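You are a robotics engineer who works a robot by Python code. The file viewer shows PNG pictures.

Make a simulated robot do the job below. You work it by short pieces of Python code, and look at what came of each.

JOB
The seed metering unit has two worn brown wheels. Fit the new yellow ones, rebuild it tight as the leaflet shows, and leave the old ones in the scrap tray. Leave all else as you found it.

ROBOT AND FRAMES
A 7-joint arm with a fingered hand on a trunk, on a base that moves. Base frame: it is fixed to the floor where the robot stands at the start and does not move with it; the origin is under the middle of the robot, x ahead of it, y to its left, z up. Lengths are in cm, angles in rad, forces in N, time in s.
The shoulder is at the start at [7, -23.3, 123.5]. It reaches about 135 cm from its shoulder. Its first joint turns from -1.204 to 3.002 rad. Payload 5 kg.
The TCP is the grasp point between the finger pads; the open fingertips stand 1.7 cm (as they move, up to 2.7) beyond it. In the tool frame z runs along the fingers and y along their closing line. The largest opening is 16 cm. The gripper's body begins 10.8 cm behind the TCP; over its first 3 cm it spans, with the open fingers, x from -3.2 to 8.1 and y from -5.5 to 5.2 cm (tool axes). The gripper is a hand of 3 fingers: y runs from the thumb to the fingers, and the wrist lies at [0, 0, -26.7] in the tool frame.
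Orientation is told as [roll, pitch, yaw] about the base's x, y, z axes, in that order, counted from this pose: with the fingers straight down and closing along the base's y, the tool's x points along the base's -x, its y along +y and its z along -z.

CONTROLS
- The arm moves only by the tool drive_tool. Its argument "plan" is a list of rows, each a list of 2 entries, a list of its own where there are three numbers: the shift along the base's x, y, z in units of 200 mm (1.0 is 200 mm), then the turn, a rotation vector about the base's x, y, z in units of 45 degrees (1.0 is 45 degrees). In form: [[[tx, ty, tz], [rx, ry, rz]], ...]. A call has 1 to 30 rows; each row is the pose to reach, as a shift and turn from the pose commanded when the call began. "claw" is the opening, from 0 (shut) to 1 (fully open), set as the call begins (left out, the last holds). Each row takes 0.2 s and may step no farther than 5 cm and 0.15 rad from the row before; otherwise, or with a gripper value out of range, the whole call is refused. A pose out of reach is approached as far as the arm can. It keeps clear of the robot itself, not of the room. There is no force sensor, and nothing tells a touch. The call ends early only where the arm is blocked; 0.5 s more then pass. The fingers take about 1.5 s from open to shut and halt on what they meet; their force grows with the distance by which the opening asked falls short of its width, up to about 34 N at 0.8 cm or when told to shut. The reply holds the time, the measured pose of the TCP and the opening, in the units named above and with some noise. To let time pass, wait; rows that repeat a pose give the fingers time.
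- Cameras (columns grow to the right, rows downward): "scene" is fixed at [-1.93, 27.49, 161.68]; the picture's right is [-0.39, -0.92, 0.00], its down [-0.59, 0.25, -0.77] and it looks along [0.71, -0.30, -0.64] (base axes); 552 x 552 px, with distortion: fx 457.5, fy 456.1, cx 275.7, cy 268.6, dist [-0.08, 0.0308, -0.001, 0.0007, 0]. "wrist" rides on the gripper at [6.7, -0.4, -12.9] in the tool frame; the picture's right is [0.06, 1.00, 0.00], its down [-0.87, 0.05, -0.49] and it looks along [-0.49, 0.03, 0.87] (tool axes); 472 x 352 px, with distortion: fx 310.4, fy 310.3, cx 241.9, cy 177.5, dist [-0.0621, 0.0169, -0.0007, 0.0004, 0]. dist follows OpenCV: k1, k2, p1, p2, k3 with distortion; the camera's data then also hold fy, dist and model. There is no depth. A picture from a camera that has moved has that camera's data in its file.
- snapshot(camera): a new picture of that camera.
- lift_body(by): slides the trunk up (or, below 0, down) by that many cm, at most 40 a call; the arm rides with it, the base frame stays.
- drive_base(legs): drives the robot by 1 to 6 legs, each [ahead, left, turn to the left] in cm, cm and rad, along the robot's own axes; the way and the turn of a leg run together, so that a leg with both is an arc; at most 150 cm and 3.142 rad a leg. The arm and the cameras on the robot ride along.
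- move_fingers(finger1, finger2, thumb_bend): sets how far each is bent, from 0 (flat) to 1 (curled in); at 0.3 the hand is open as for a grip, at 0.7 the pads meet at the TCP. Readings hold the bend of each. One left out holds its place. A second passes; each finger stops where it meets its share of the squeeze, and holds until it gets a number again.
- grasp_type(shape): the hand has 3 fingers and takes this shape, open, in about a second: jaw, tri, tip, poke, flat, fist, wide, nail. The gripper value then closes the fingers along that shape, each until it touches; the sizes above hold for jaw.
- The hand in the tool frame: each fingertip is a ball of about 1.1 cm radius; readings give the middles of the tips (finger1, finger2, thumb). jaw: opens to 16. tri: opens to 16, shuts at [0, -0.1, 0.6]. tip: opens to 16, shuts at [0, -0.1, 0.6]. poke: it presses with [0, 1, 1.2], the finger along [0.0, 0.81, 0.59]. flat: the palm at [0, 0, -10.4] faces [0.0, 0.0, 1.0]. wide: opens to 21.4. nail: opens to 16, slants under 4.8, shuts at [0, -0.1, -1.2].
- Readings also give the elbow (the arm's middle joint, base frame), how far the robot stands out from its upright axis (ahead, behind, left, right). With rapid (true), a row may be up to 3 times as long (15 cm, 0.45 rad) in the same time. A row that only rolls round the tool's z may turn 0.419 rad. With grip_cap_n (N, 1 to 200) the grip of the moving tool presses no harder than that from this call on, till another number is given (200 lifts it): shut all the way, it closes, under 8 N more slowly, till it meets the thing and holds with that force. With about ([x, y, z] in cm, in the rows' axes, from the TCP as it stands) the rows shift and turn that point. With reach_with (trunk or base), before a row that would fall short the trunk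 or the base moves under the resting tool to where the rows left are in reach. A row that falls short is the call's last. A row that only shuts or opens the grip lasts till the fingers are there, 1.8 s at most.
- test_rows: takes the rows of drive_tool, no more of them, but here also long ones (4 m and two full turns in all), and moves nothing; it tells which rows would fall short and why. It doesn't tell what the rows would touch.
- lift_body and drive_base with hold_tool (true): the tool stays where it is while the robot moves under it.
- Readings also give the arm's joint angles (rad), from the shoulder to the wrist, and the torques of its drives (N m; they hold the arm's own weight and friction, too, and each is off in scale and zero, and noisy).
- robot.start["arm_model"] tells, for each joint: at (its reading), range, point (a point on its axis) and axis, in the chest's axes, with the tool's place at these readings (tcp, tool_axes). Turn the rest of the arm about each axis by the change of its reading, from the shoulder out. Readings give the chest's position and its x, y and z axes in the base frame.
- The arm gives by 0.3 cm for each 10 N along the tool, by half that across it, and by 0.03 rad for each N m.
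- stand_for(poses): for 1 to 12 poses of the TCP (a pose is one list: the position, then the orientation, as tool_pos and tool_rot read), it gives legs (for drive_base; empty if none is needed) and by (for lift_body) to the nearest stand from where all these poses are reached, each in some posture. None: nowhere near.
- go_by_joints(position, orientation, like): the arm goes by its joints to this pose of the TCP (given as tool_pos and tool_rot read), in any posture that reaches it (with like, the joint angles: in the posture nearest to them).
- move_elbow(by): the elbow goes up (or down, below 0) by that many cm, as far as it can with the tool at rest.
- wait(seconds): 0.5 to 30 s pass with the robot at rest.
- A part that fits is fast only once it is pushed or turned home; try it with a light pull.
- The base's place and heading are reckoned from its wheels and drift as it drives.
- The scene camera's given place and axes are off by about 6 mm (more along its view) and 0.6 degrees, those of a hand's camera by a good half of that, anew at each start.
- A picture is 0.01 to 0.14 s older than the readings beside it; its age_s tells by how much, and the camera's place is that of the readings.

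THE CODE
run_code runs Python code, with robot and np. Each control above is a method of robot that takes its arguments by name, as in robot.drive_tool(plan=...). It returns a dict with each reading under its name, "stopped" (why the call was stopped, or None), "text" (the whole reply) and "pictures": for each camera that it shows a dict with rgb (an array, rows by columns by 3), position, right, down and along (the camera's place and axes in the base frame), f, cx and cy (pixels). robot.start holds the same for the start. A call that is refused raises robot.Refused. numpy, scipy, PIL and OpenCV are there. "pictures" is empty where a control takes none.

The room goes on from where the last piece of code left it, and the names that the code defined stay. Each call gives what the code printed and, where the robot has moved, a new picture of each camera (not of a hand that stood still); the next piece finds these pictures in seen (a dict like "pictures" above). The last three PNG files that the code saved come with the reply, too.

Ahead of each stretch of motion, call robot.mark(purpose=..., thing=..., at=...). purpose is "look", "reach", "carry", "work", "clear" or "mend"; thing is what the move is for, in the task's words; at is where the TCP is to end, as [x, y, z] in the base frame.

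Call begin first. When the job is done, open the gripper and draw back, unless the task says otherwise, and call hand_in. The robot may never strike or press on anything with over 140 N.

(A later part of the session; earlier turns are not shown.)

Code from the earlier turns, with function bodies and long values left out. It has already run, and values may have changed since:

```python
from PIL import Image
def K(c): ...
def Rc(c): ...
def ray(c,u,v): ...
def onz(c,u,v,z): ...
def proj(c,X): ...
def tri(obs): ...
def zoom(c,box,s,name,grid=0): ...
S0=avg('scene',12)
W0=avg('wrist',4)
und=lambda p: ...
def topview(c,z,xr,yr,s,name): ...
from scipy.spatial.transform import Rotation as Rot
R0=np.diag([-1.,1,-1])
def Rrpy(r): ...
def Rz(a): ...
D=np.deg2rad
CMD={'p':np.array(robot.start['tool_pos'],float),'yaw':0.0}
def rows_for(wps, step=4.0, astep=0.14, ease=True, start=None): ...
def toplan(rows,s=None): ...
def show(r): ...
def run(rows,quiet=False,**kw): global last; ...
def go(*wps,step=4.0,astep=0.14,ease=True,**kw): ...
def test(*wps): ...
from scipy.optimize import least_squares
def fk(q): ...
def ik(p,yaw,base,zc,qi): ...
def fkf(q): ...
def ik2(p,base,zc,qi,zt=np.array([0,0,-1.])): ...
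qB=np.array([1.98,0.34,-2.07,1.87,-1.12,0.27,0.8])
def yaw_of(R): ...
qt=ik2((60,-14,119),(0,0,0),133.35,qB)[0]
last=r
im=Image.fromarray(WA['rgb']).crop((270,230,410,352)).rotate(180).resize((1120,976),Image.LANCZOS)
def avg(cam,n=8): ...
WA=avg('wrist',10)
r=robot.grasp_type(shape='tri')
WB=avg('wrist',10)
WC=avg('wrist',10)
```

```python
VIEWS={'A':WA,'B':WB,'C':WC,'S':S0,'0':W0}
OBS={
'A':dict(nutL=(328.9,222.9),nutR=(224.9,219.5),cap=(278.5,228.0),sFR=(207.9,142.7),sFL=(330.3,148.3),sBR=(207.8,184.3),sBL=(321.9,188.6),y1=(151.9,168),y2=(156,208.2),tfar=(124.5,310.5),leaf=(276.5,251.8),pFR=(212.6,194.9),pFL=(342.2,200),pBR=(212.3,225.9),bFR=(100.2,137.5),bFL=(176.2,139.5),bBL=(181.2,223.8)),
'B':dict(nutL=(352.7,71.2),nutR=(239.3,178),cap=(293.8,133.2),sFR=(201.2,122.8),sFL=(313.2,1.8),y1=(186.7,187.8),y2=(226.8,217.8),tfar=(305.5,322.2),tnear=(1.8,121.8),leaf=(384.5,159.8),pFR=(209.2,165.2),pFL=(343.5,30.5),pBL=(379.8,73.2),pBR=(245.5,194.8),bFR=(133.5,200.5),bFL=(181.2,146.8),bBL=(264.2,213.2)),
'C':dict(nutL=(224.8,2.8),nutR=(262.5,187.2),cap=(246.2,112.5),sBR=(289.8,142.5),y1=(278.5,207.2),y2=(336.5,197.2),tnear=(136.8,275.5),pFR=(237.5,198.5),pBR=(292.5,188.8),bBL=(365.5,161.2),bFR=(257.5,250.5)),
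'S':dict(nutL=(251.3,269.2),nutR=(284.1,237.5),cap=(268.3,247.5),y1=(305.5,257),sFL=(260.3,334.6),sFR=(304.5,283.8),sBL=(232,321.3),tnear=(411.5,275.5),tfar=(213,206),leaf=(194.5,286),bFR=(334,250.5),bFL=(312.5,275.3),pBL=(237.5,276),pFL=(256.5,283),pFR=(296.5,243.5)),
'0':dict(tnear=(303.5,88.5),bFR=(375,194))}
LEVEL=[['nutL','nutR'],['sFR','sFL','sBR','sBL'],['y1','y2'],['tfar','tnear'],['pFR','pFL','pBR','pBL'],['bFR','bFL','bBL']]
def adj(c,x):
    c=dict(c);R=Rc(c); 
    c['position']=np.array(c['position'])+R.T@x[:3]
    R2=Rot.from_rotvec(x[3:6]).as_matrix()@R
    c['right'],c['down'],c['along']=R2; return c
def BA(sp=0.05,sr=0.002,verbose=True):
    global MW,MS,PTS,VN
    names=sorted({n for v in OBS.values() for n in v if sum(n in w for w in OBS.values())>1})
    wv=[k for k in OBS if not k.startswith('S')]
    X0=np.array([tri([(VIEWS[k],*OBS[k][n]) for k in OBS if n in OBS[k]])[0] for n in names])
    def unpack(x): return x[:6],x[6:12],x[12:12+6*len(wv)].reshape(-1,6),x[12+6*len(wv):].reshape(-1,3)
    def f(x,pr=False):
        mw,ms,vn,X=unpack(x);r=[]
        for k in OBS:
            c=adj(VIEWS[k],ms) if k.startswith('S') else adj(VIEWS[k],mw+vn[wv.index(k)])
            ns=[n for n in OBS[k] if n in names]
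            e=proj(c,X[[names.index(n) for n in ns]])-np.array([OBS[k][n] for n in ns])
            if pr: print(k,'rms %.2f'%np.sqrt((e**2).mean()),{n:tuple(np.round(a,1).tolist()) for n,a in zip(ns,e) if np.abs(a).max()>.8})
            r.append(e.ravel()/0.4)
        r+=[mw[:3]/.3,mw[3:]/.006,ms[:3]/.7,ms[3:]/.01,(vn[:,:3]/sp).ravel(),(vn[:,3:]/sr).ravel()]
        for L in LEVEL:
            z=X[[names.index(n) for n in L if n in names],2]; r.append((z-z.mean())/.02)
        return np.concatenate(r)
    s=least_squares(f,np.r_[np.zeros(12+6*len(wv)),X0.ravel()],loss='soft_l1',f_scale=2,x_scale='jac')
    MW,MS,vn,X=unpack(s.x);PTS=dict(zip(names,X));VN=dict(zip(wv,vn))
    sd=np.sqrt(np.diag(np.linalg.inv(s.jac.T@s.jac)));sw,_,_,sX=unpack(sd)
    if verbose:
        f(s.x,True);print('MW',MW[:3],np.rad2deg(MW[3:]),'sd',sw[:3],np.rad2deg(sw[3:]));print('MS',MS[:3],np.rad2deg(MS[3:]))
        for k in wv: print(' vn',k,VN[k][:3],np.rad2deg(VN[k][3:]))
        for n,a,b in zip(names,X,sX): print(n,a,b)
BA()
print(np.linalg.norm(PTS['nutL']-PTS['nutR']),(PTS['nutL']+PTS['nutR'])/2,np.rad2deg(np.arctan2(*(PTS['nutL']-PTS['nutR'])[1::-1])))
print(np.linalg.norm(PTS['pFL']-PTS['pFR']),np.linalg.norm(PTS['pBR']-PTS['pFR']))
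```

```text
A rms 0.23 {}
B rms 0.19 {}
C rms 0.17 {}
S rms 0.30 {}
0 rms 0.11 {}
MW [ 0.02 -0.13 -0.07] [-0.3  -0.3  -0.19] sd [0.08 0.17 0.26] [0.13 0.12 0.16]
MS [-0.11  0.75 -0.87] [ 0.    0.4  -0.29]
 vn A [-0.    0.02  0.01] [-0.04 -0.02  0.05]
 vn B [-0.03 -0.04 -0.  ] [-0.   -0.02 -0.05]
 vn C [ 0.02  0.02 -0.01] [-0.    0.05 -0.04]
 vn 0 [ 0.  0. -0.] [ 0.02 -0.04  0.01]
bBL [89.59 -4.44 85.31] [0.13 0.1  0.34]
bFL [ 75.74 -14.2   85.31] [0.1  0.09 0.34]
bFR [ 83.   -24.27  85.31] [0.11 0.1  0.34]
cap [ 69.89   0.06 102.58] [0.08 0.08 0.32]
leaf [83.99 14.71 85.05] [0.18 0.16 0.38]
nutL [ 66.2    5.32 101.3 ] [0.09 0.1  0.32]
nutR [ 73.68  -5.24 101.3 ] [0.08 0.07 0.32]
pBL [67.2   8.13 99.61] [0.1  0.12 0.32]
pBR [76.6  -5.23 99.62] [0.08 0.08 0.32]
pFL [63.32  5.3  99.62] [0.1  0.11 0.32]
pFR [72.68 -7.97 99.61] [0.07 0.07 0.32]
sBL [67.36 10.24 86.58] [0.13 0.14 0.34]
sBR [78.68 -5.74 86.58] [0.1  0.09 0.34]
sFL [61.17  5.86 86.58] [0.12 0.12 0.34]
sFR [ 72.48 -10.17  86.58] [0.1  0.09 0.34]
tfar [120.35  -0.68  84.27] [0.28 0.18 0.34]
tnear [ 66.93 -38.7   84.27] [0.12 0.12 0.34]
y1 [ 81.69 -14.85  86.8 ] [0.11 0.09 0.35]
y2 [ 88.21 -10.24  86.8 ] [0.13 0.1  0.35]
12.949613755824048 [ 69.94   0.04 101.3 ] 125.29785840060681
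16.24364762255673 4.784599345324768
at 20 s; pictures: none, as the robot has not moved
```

```python
from PIL import ImageDraw
def cal(c): return adj(c,MW if c['f']<400 else MS)
def circ(xy,z,r,n=72): 
    t=np.linspace(0,2*np.pi,n+1); return np.c_[xy[0]+r*np.cos(t),xy[1]+r*np.sin(t),np.full(n+1,z)]
def over(c,box,s,name,curves=(),pts=(),grid=5,gamma=1,cc=None):
    a=c['rgb'] if gamma==1 else (255*(c['rgb']/255.)**gamma).astype(np.uint8)
    im=zoom(a,box,s,name,grid);d=ImageDraw.Draw(im);cc=cc or cal(c)
    cols=[(0,255,0),(0,255,255),(255,0,255),(255,255,0),(255,255,255),(255,128,0)]
    for i,cv in enumerate(curves):
        p=(proj(cc,cv)+.5-box[:2])*s; d.line([tuple(x) for x in p],fill=cols[i%6])
    for X in pts:
        x,y=(proj(cc,X)[0]+.5-box[:2])*s; d.line([(x-6,y),(x+6,y)],fill=(255,0,0)); d.line([(x,y-6),(x,y+6)],fill=(255,0,0))
    im.save(name); return im
U=np.array([69.92,0.05]); NL=PTS['nutL'][:2].copy(); NR=PTS['nutR'][:2].copy()
def zcyl(c,u,v,xy,r):
    o,d=ray(c,u,v); a=d[:2]@d[:2]; w=o[:2]-xy; b=2*w@d[:2]; cc=w@w-r*r; t=(-b-np.sqrt(b*b-4*a*cc))/(2*a); return o[2]+t*d[2]
cA=adj(WA,MW+VN['A']);cC=adj(WC,MW+VN['C'])
print('cap dia',np.linalg.norm(onz(cC,221,112,102.3)-onz(cC,272,110.5,102.3)))
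print('nut dia',np.linalg.norm(onz(cC,244,186,101.3)-onz(cC,281,185,101.3)))
print('cap z',[zcyl(cA,278,v,U,1.6) for v in (216.2,208.6)],'bush',[zcyl(cA,277,204.5,U,r) for r in(1.2,1.4,1.6)])
print('nut z',[zcyl(cA,225,v,NR,1.4) for v in (209.5,204.5)])
print('stack',[(v,round(zcyl(cA,u,v,U,2.5),2)) for u,v in ((275,190),(275,186.5),(274,182.5),(273,178),(272.5,173.5),(271.5,167),(270.5,163.5),(269.5,158),(269,156),(269,153.3))])
over(WA,(205,145,345,245),10,'a.png',[circ(U,102.3,1.6),circ(U,100.5,1.6),circ(U,99.6,1.3),circ(NR,101.3,1.45),circ(NR,99.9,1.45)],cc=cA)
over(S0,(230,225,305,325),12,'b.png',[circ(U,102.3,1.6),circ(U,100.5,1.6),circ(U,99.6,1.3),circ(NL,101.3,1.45),circ(NL,99.9,1.45)],gamma=.7)
```

```text
cap dia 3.3174776358618834
nut dia 2.869316896605503
cap z [np.float64(102.39747134902255), np.float64(100.85583520059464)] bush [np.float64(99.3786163515102), np.float64(99.67433675087142), np.float64(99.96759876239736)]
nut z [np.float64(101.15212862397081), np.float64(100.08167632906135)]
stack [(190, np.float64(97.98)), (186.5, np.float64(97.11)), (182.5, np.float64(96.06)), (178, np.float64(94.83)), (173.5, np.float64(93.54)), (167, np.float64(91.54)), (163.5, np.float64(90.4)), (158, np.float64(88.5)), (156, np.float64(87.77)), (153.3, np.float64(86.76))]
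at 20 s; pictures: a.png, b.png
```

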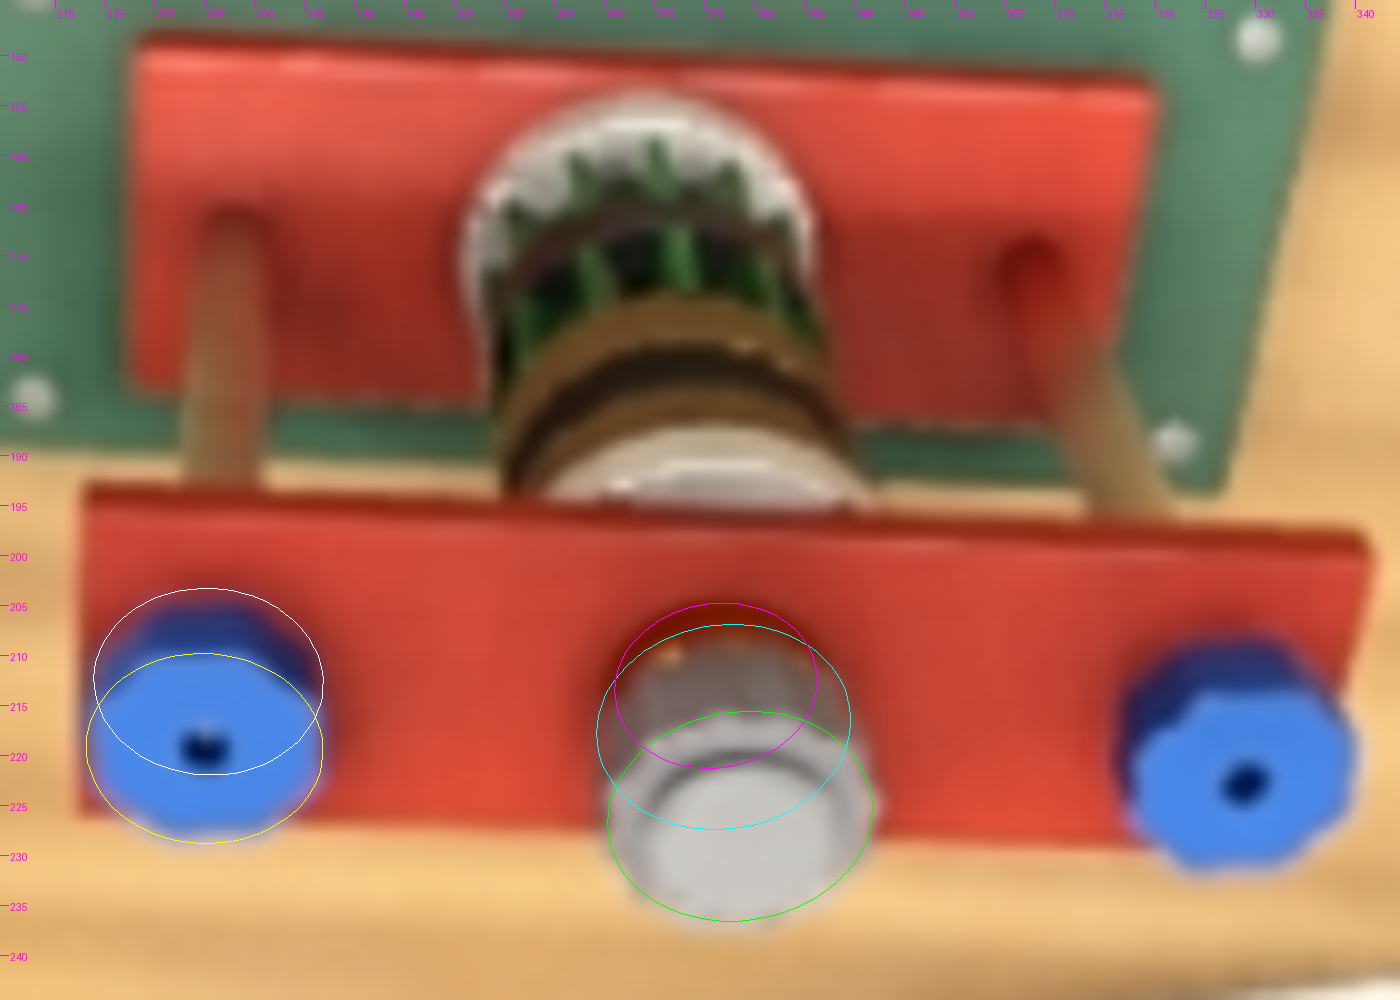

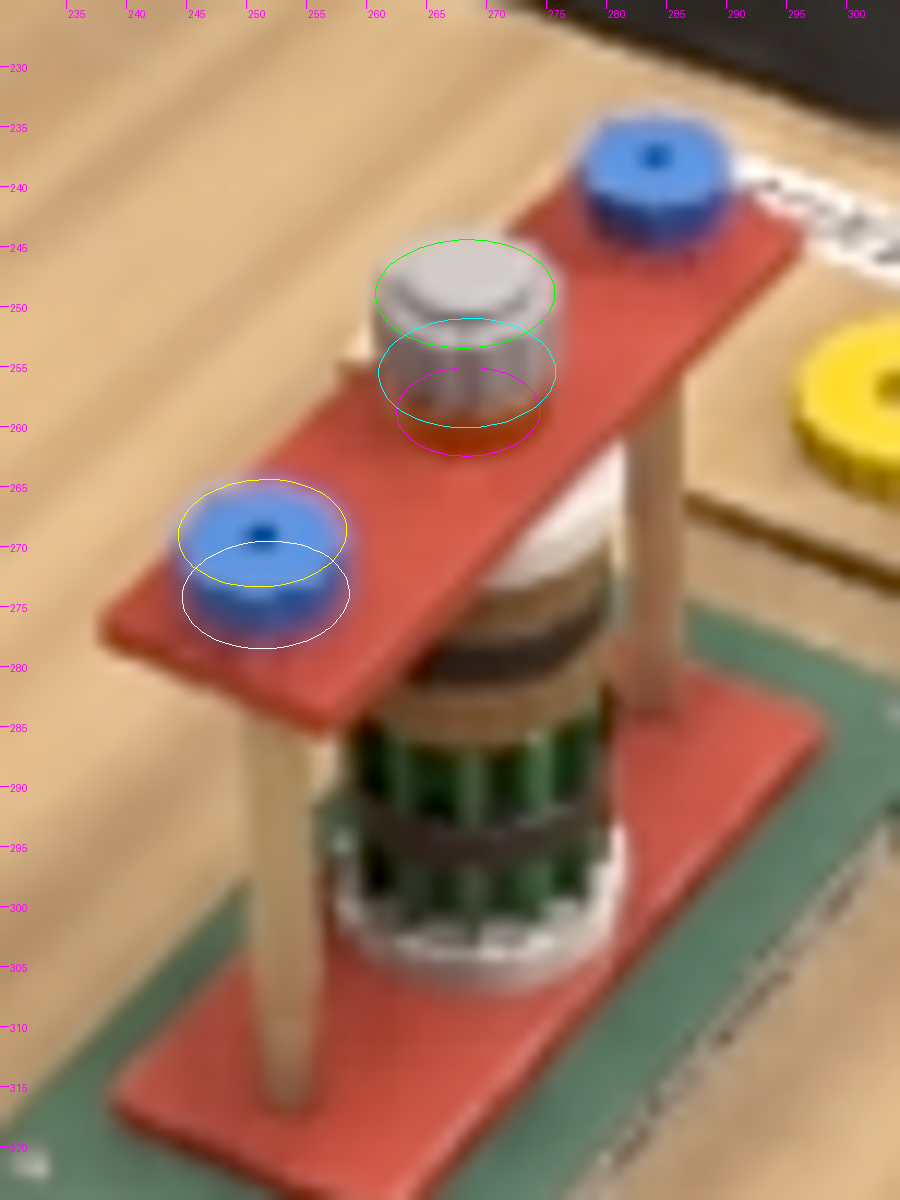

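```python
go((U[0],U[1],106,-70),claw=0.32,step=0.6)
WD=avg('wrist',6)
def tips_w(r=None):
    r=r or last; return np.array(r['tool_pos'])+np.array(r['fingertips'])@(Rrpy(r['tool_rot'])@R0).T
def ball(X,c,r=1.1):
    d=X-c['position'];L=np.linalg.norm(d);d/=L;a=np.cross(d,[0,0,1.]);a/=np.linalg.norm(a);b=np.cross(d,a);t=np.linspace(0,2*np.pi,49)
    return X-d*r*r/L+r*np.sqrt(1-(r/L)**2)*(np.cos(t)[:,None]*a+np.sin(t)[:,None]*b)
print(tips_w(),last['bend'])
over(WD,(60,20,420,300),4,'a.png',[ball(X,cal(WD)) for X in tips_w()]+[circ(U,102.3,1.6)],grid=20,gamma=.7)
```

```text
t 22.1 pos [69.9, 0.14, 105.91] rot [-0.003, -0.004, -1.219] w 5.27 stop None
  cmd [ 69.92   0.05 106.  ] -70.0 tips [[1.51, 3.72, 0.71], [-1.53, 3.64, 0.73], [-0.02, -4.05, 0.44]] 
  q [1.988, 0.344, -1.941, 1.892, -1.244, 0.297, 2.744] tq [48.46, 1.23, 11.61, -3.53, 0.12, -0.15, -0.2]
[[ 72.87   2.84 105.18]
 [ 73.84  -0.05 105.18]
 [ 66.1   -1.28 105.48]] [0.57, 0.57, 0.56]
at 22 s; pictures: scene, wrist, a.png
```

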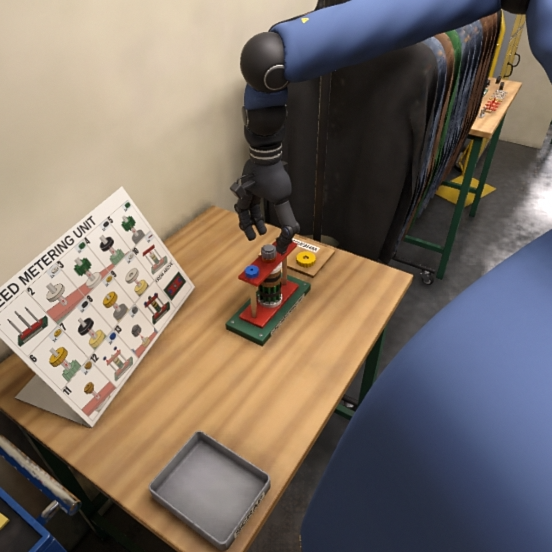

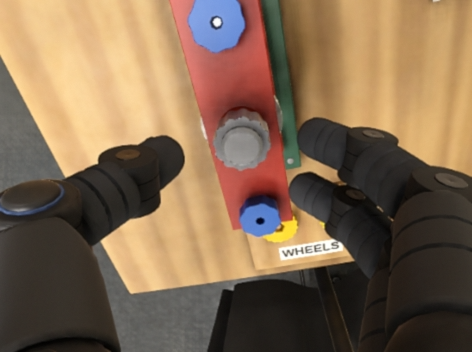

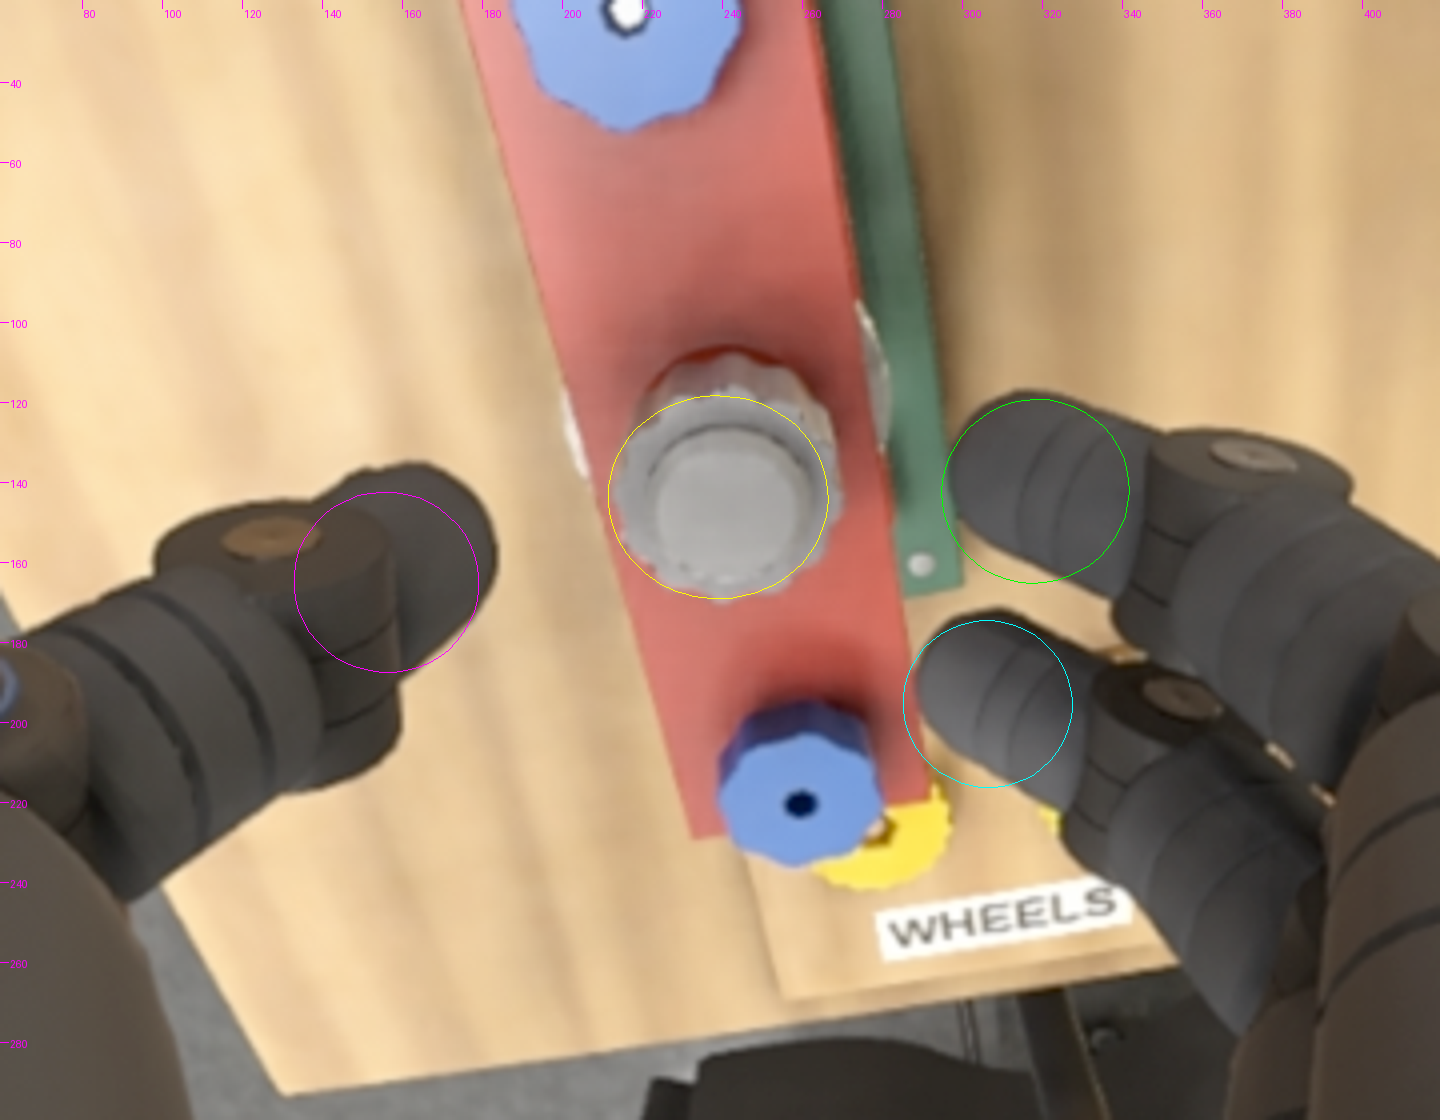

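```python
def z4(x,y,box=(60,20),s=4): return (x/s+box[0]-.5,y/s+box[1]-.5)
VIEWS['D']=WD
OBS['D']=dict(nutL=z4(626,11),nutR=z4(800,804),cap=z4(726,504),sBR=z4(921,564),pFR=z4(694,840),bFR=z4(785,1000),tnear=z4(285,1096))
BA(sp=.07,sr=.003)
print((PTS['nutL']+PTS['nutR'])/2)
def cam_in_tool(c):
    L=c['last'];Rt=Rrpy(L['tool_rot'])@R0
    return Rt.T@(c['position']-np.array(L['tool_pos'])),Rc(c)@Rt
np.set_printoptions(precision=3)
for k in 'ABCD': print(k,*cam_in_tool(VIEWS[k]))
```

```text
A rms 0.22 {}
B rms 0.21 {}
C rms 0.17 {}
S rms 0.28 {}
0 rms 0.12 {}
D rms 0.20 {}
MW [ 0.01 -0.05 -0.03] [-0.33 -0.29 -0.18] sd [0.09 0.18 0.26] [0.14 0.14 0.19]
MS [-0.14  0.71 -0.78] [ 0.    0.4  -0.28]
 vn A [-0.02  0.02  0.02] [-0.06 -0.02  0.06]
 vn B [-0.02 -0.06 -0.01] [ 0.02 -0.05 -0.06]
 vn C [ 0.09 -0.02 -0.04] [-0.01  0.06 -0.07]
 vn 0 [ 0.01  0.   -0.01] [ 0.03 -0.1   0.03]
 vn D [-0.05  0.05  0.04] [-0.06  0.05 -0.01]
bBL [89.6  -4.43 85.38] [0.15 0.12 0.36]
bFL [ 75.77 -14.18  85.38] [0.12 0.1  0.36]
bFR [ 83.01 -24.24  85.38] [0.12 0.12 0.36]
cap [ 69.95   0.05 102.6 ] [0.09 0.09 0.32]
leaf [84.03 14.7  85.06] [0.2  0.18 0.39]
nutL [ 66.25   5.33 101.3 ] [0.1  0.12 0.32]
nutR [ 73.72  -5.24 101.3 ] [0.09 0.08 0.32]
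pBL [67.26  8.12 99.63] [0.12 0.13 0.32]
pBR [76.65 -5.23 99.64] [0.09 0.08 0.32]
pFL [63.37  5.29 99.64] [0.11 0.12 0.32]
pFR [72.75 -7.97 99.63] [0.09 0.08 0.32]
sBL [67.41 10.23 86.6 ] [0.15 0.16 0.35]
sBR [78.71 -5.74 86.6 ] [0.11 0.1  0.35]
sFL [61.23  5.86 86.6 ] [0.14 0.14 0.35]
sFR [ 72.53 -10.16  86.61] [0.11 0.1  0.35]
tfar [120.37  -0.67  84.29] [0.33 0.2  0.36]
tnear [ 66.99 -38.66  84.29] [0.14 0.14 0.36]
y1 [ 81.72 -14.83  86.83] [0.12 0.1  0.37]
y2 [ 88.24 -10.23  86.83] [0.15 0.11 0.37]
[ 69.99   0.05 101.3 ]
A [  6.777  -0.27  -12.953] [[ 0.058  0.998  0.   ]
 [-0.869  0.051 -0.491]
 [-0.491  0.028  0.871]]
B [  6.735  -0.287 -12.936] [[ 0.061  0.998 -0.001]
 [-0.869  0.053 -0.492]
 [-0.49   0.031  0.871]]
C [  6.826  -0.596 -12.906] [[ 0.064  0.998 -0.003]
 [-0.869  0.054 -0.491]
 [-0.49   0.034  0.871]]
D [  6.894  -0.419 -13.086] [[ 0.061  0.998 -0.002]
 [-0.869  0.053 -0.491]
 [-0.49   0.032  0.871]]
at 22 s; pictures: none, as the robot has not moved
```

```python
U=np.array([69.97,0.05]); NL=PTS['nutL'][:2].copy(); NR=PTS['nutR'][:2].copy()
go((U[0],U[1],102.15,-70),step=1.5,quiet=True)
def grip(claw,cap=None,n=1,quiet=False):
    kw={} if cap is None else dict(grip_cap_n=cap)
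    return run([np.r_[CMD['p'],CMD['yaw']]]*n,claw=claw,quiet=quiet,**kw)
grip(0.0)
G1=avg('wrist',4)
robot.mark(purpose='work',thing='grey cap nut: unscrew',at=[U[0],U[1],102.3])
go((U[0],U[1],102.2,20))
G2=avg('wrist',4)
def pair(cs,box,s,name,gamma=.75):
    ims=[np.array(zoom((255*(c['rgb']/255.)**gamma).astype(np.uint8),box,s,name,10)) for c in cs]; Image.fromarray(np.hstack(ims)).save(name)
pair([G1,G2],(160,110,320,260),5,'a.png')
```

```text
t 25.3 pos [69.96, -0.05, 101.89] rot [-0.003, -0.004, -1.219] w 2.45 stop None
  cmd [ 69.97   0.05 102.15] -70.0 tips [[1.49, 1.91, 0.62], [-1.52, 1.9, 0.62], [-0.01, -2.48, 0.45]] 
  q [1.943, 0.339, -1.963, 1.892, -1.218, 0.244, 2.745] tq [51.36, 0.37, 12.38, -4.68, 0.2, -0.7, -0.18]
t 28.5 pos [70.05, -0.02, 102.18] rot [0.0, 0.003, 0.353] w 2.39 stop None
  cmd [ 69.97   0.05 102.2 ] 20.0 tips [[1.49, 1.91, 0.62], [-1.48, 1.91, 0.59], [-0.01, -2.48, 0.45]] 
  q [2.054, 0.29, -2.117, 1.906, -1.058, 0.309, 1.215] tq [49.2, 1.01, 12.53, -2.37, 1.61, 0.37, -0.19]
at 28 s; pictures: scene, wrist, a.png
```

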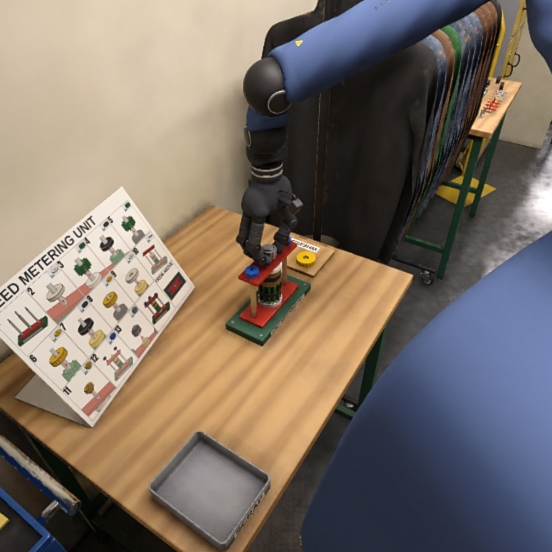

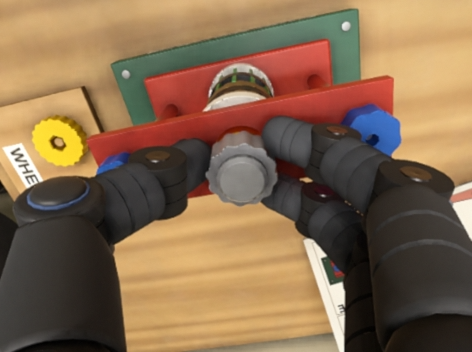

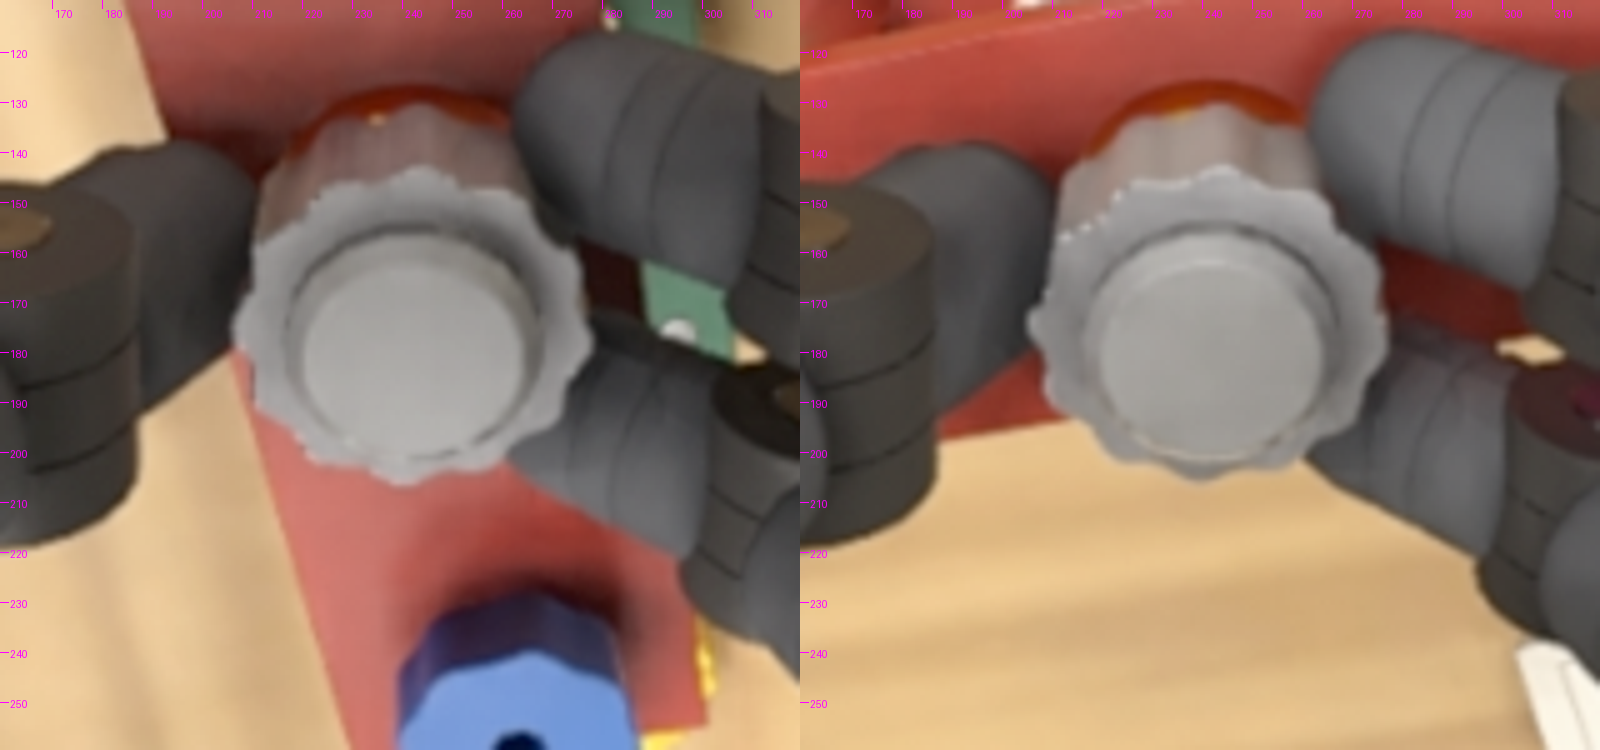

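```python
go((U[0],U[1],102.3,245),astep=0.148)
G3=avg('wrist',4)
pair([G1,G3],(160,110,320,260),5,'a.png')
print(G1['position'],G2['position'],G3['position'])
SS=avg('scene',6)
pair([S0,SS],(230,215,310,315),9,'b.png')
```

```text
t 34.5 pos [70.02, 0.13, 102.24] rot [-0.002, -0.002, -2.007] w 2.37 stop None
  cmd [ 69.97   0.05 102.3 ] 245.0 tips [[1.5, 2.0, 0.65], [-1.45, 2.01, 0.68], [-0.03, -2.4, 0.33]] 
  q [2.161, 0.223, -2.267, 1.922, -0.878, 0.363, -2.653] tq [46.7, 2.12, 9.91, -4.2, 1.16, 0.9, 0.14]
[ 67.13   6.3  115.08] [ 63.82  -2.57 115.19] [ 72.27   6.39 115.28]
at 34 s; pictures: scene, wrist, a.png, b.png
```

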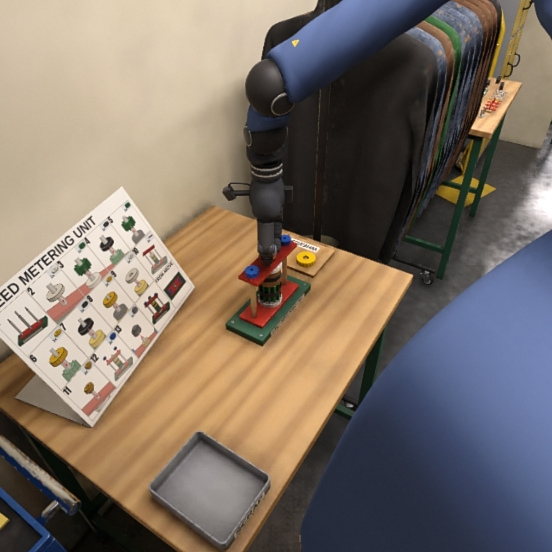

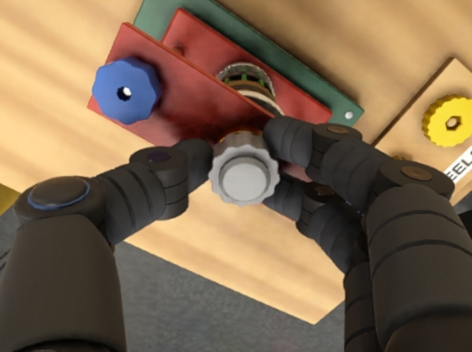

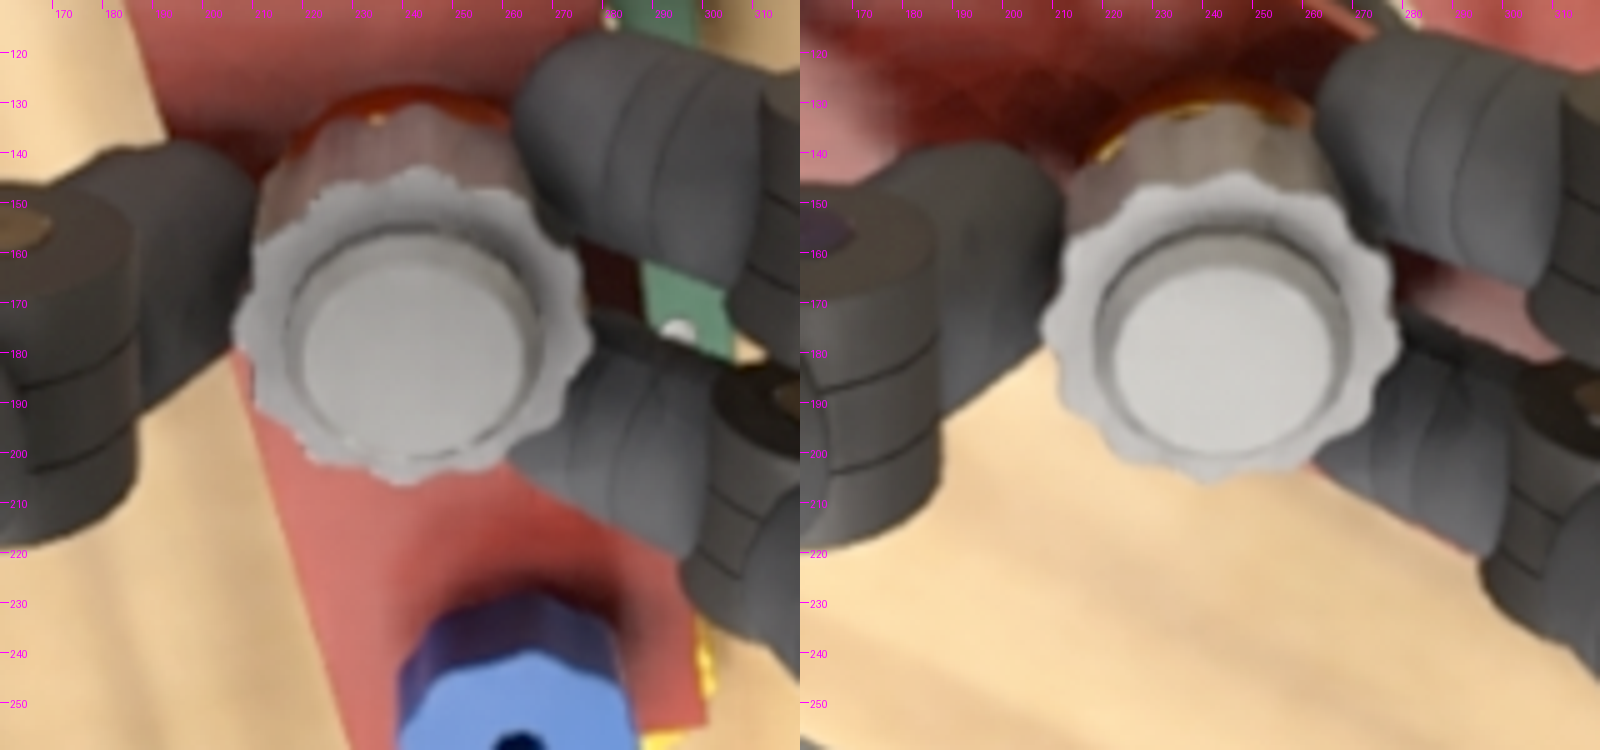

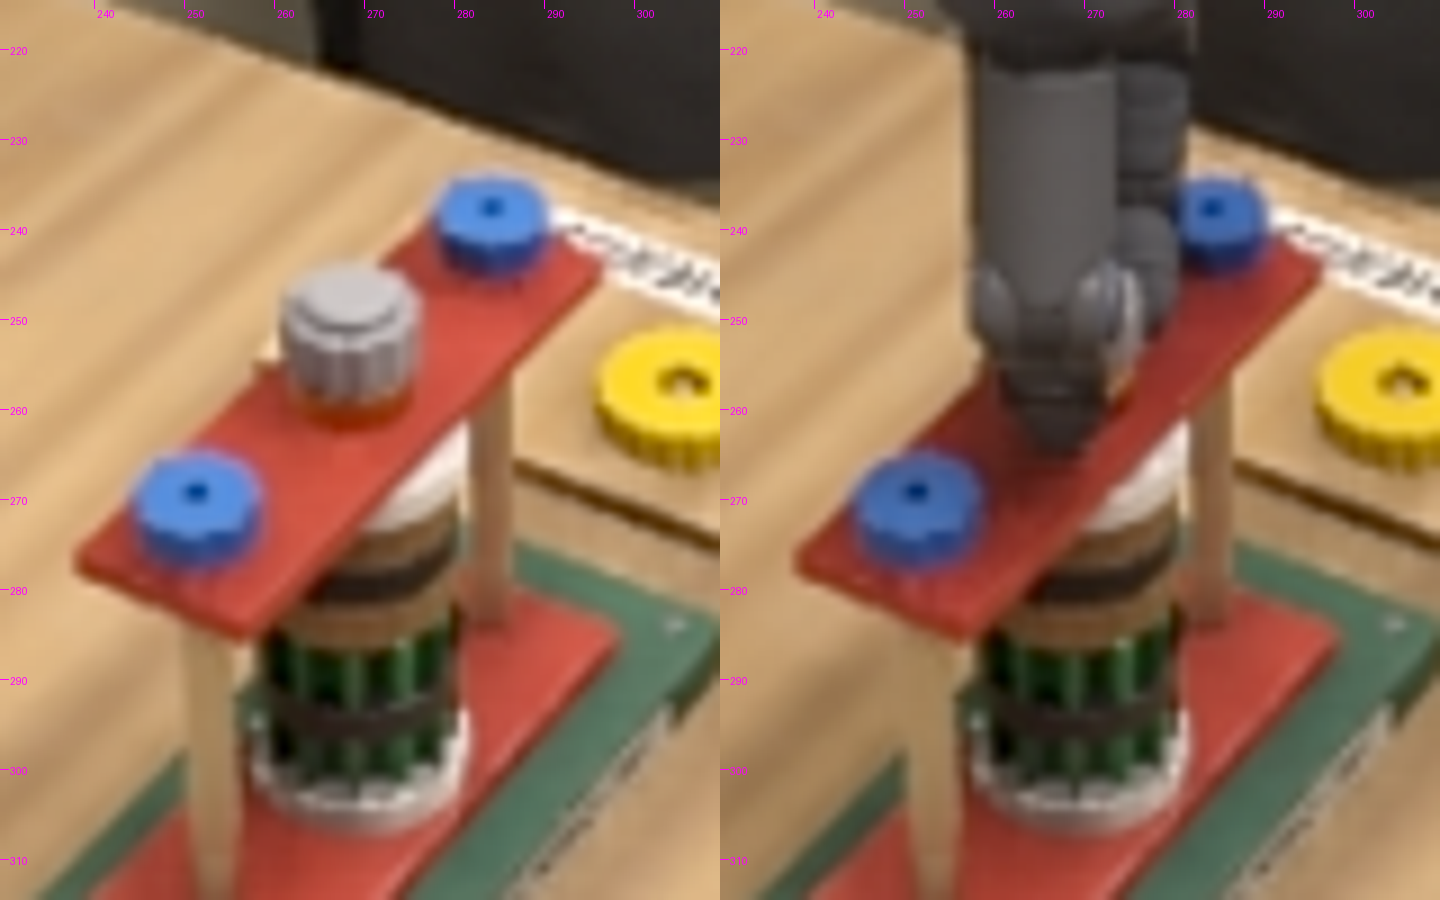

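```python
go((U[0],U[1],102.7,245))
G4=avg('wrist',4); print(G3['position'],G4['position'])
pair([G3,G4],(160,90,320,240),5,'a.png')
zoom(G2,(0,0,472,352),3,'b.png',20);zoom(G3,(0,0,472,352),3,'c.png',20)
```

```text
t 34.8 pos [70.02, 0.13, 102.29] rot [-0.001, -0.001, -2.003] w 2.37 stop None
  cmd [ 69.97   0.05 102.7 ] 245.0 tips [[1.5, 2.0, 0.65], [-1.45, 2.01, 0.68], [-0.03, -2.4, 0.33]] 
  q [2.162, 0.223, -2.267, 1.922, -0.878, 0.367, -2.658] tq [52.43, 3.31, 12.04, -5.8, 0.75, 0.72, 0.02]
[ 72.27   6.39 115.28] [ 72.27   6.4  115.32]
at 35 s; pictures: scene, wrist, a.png, b.png, c.png
```

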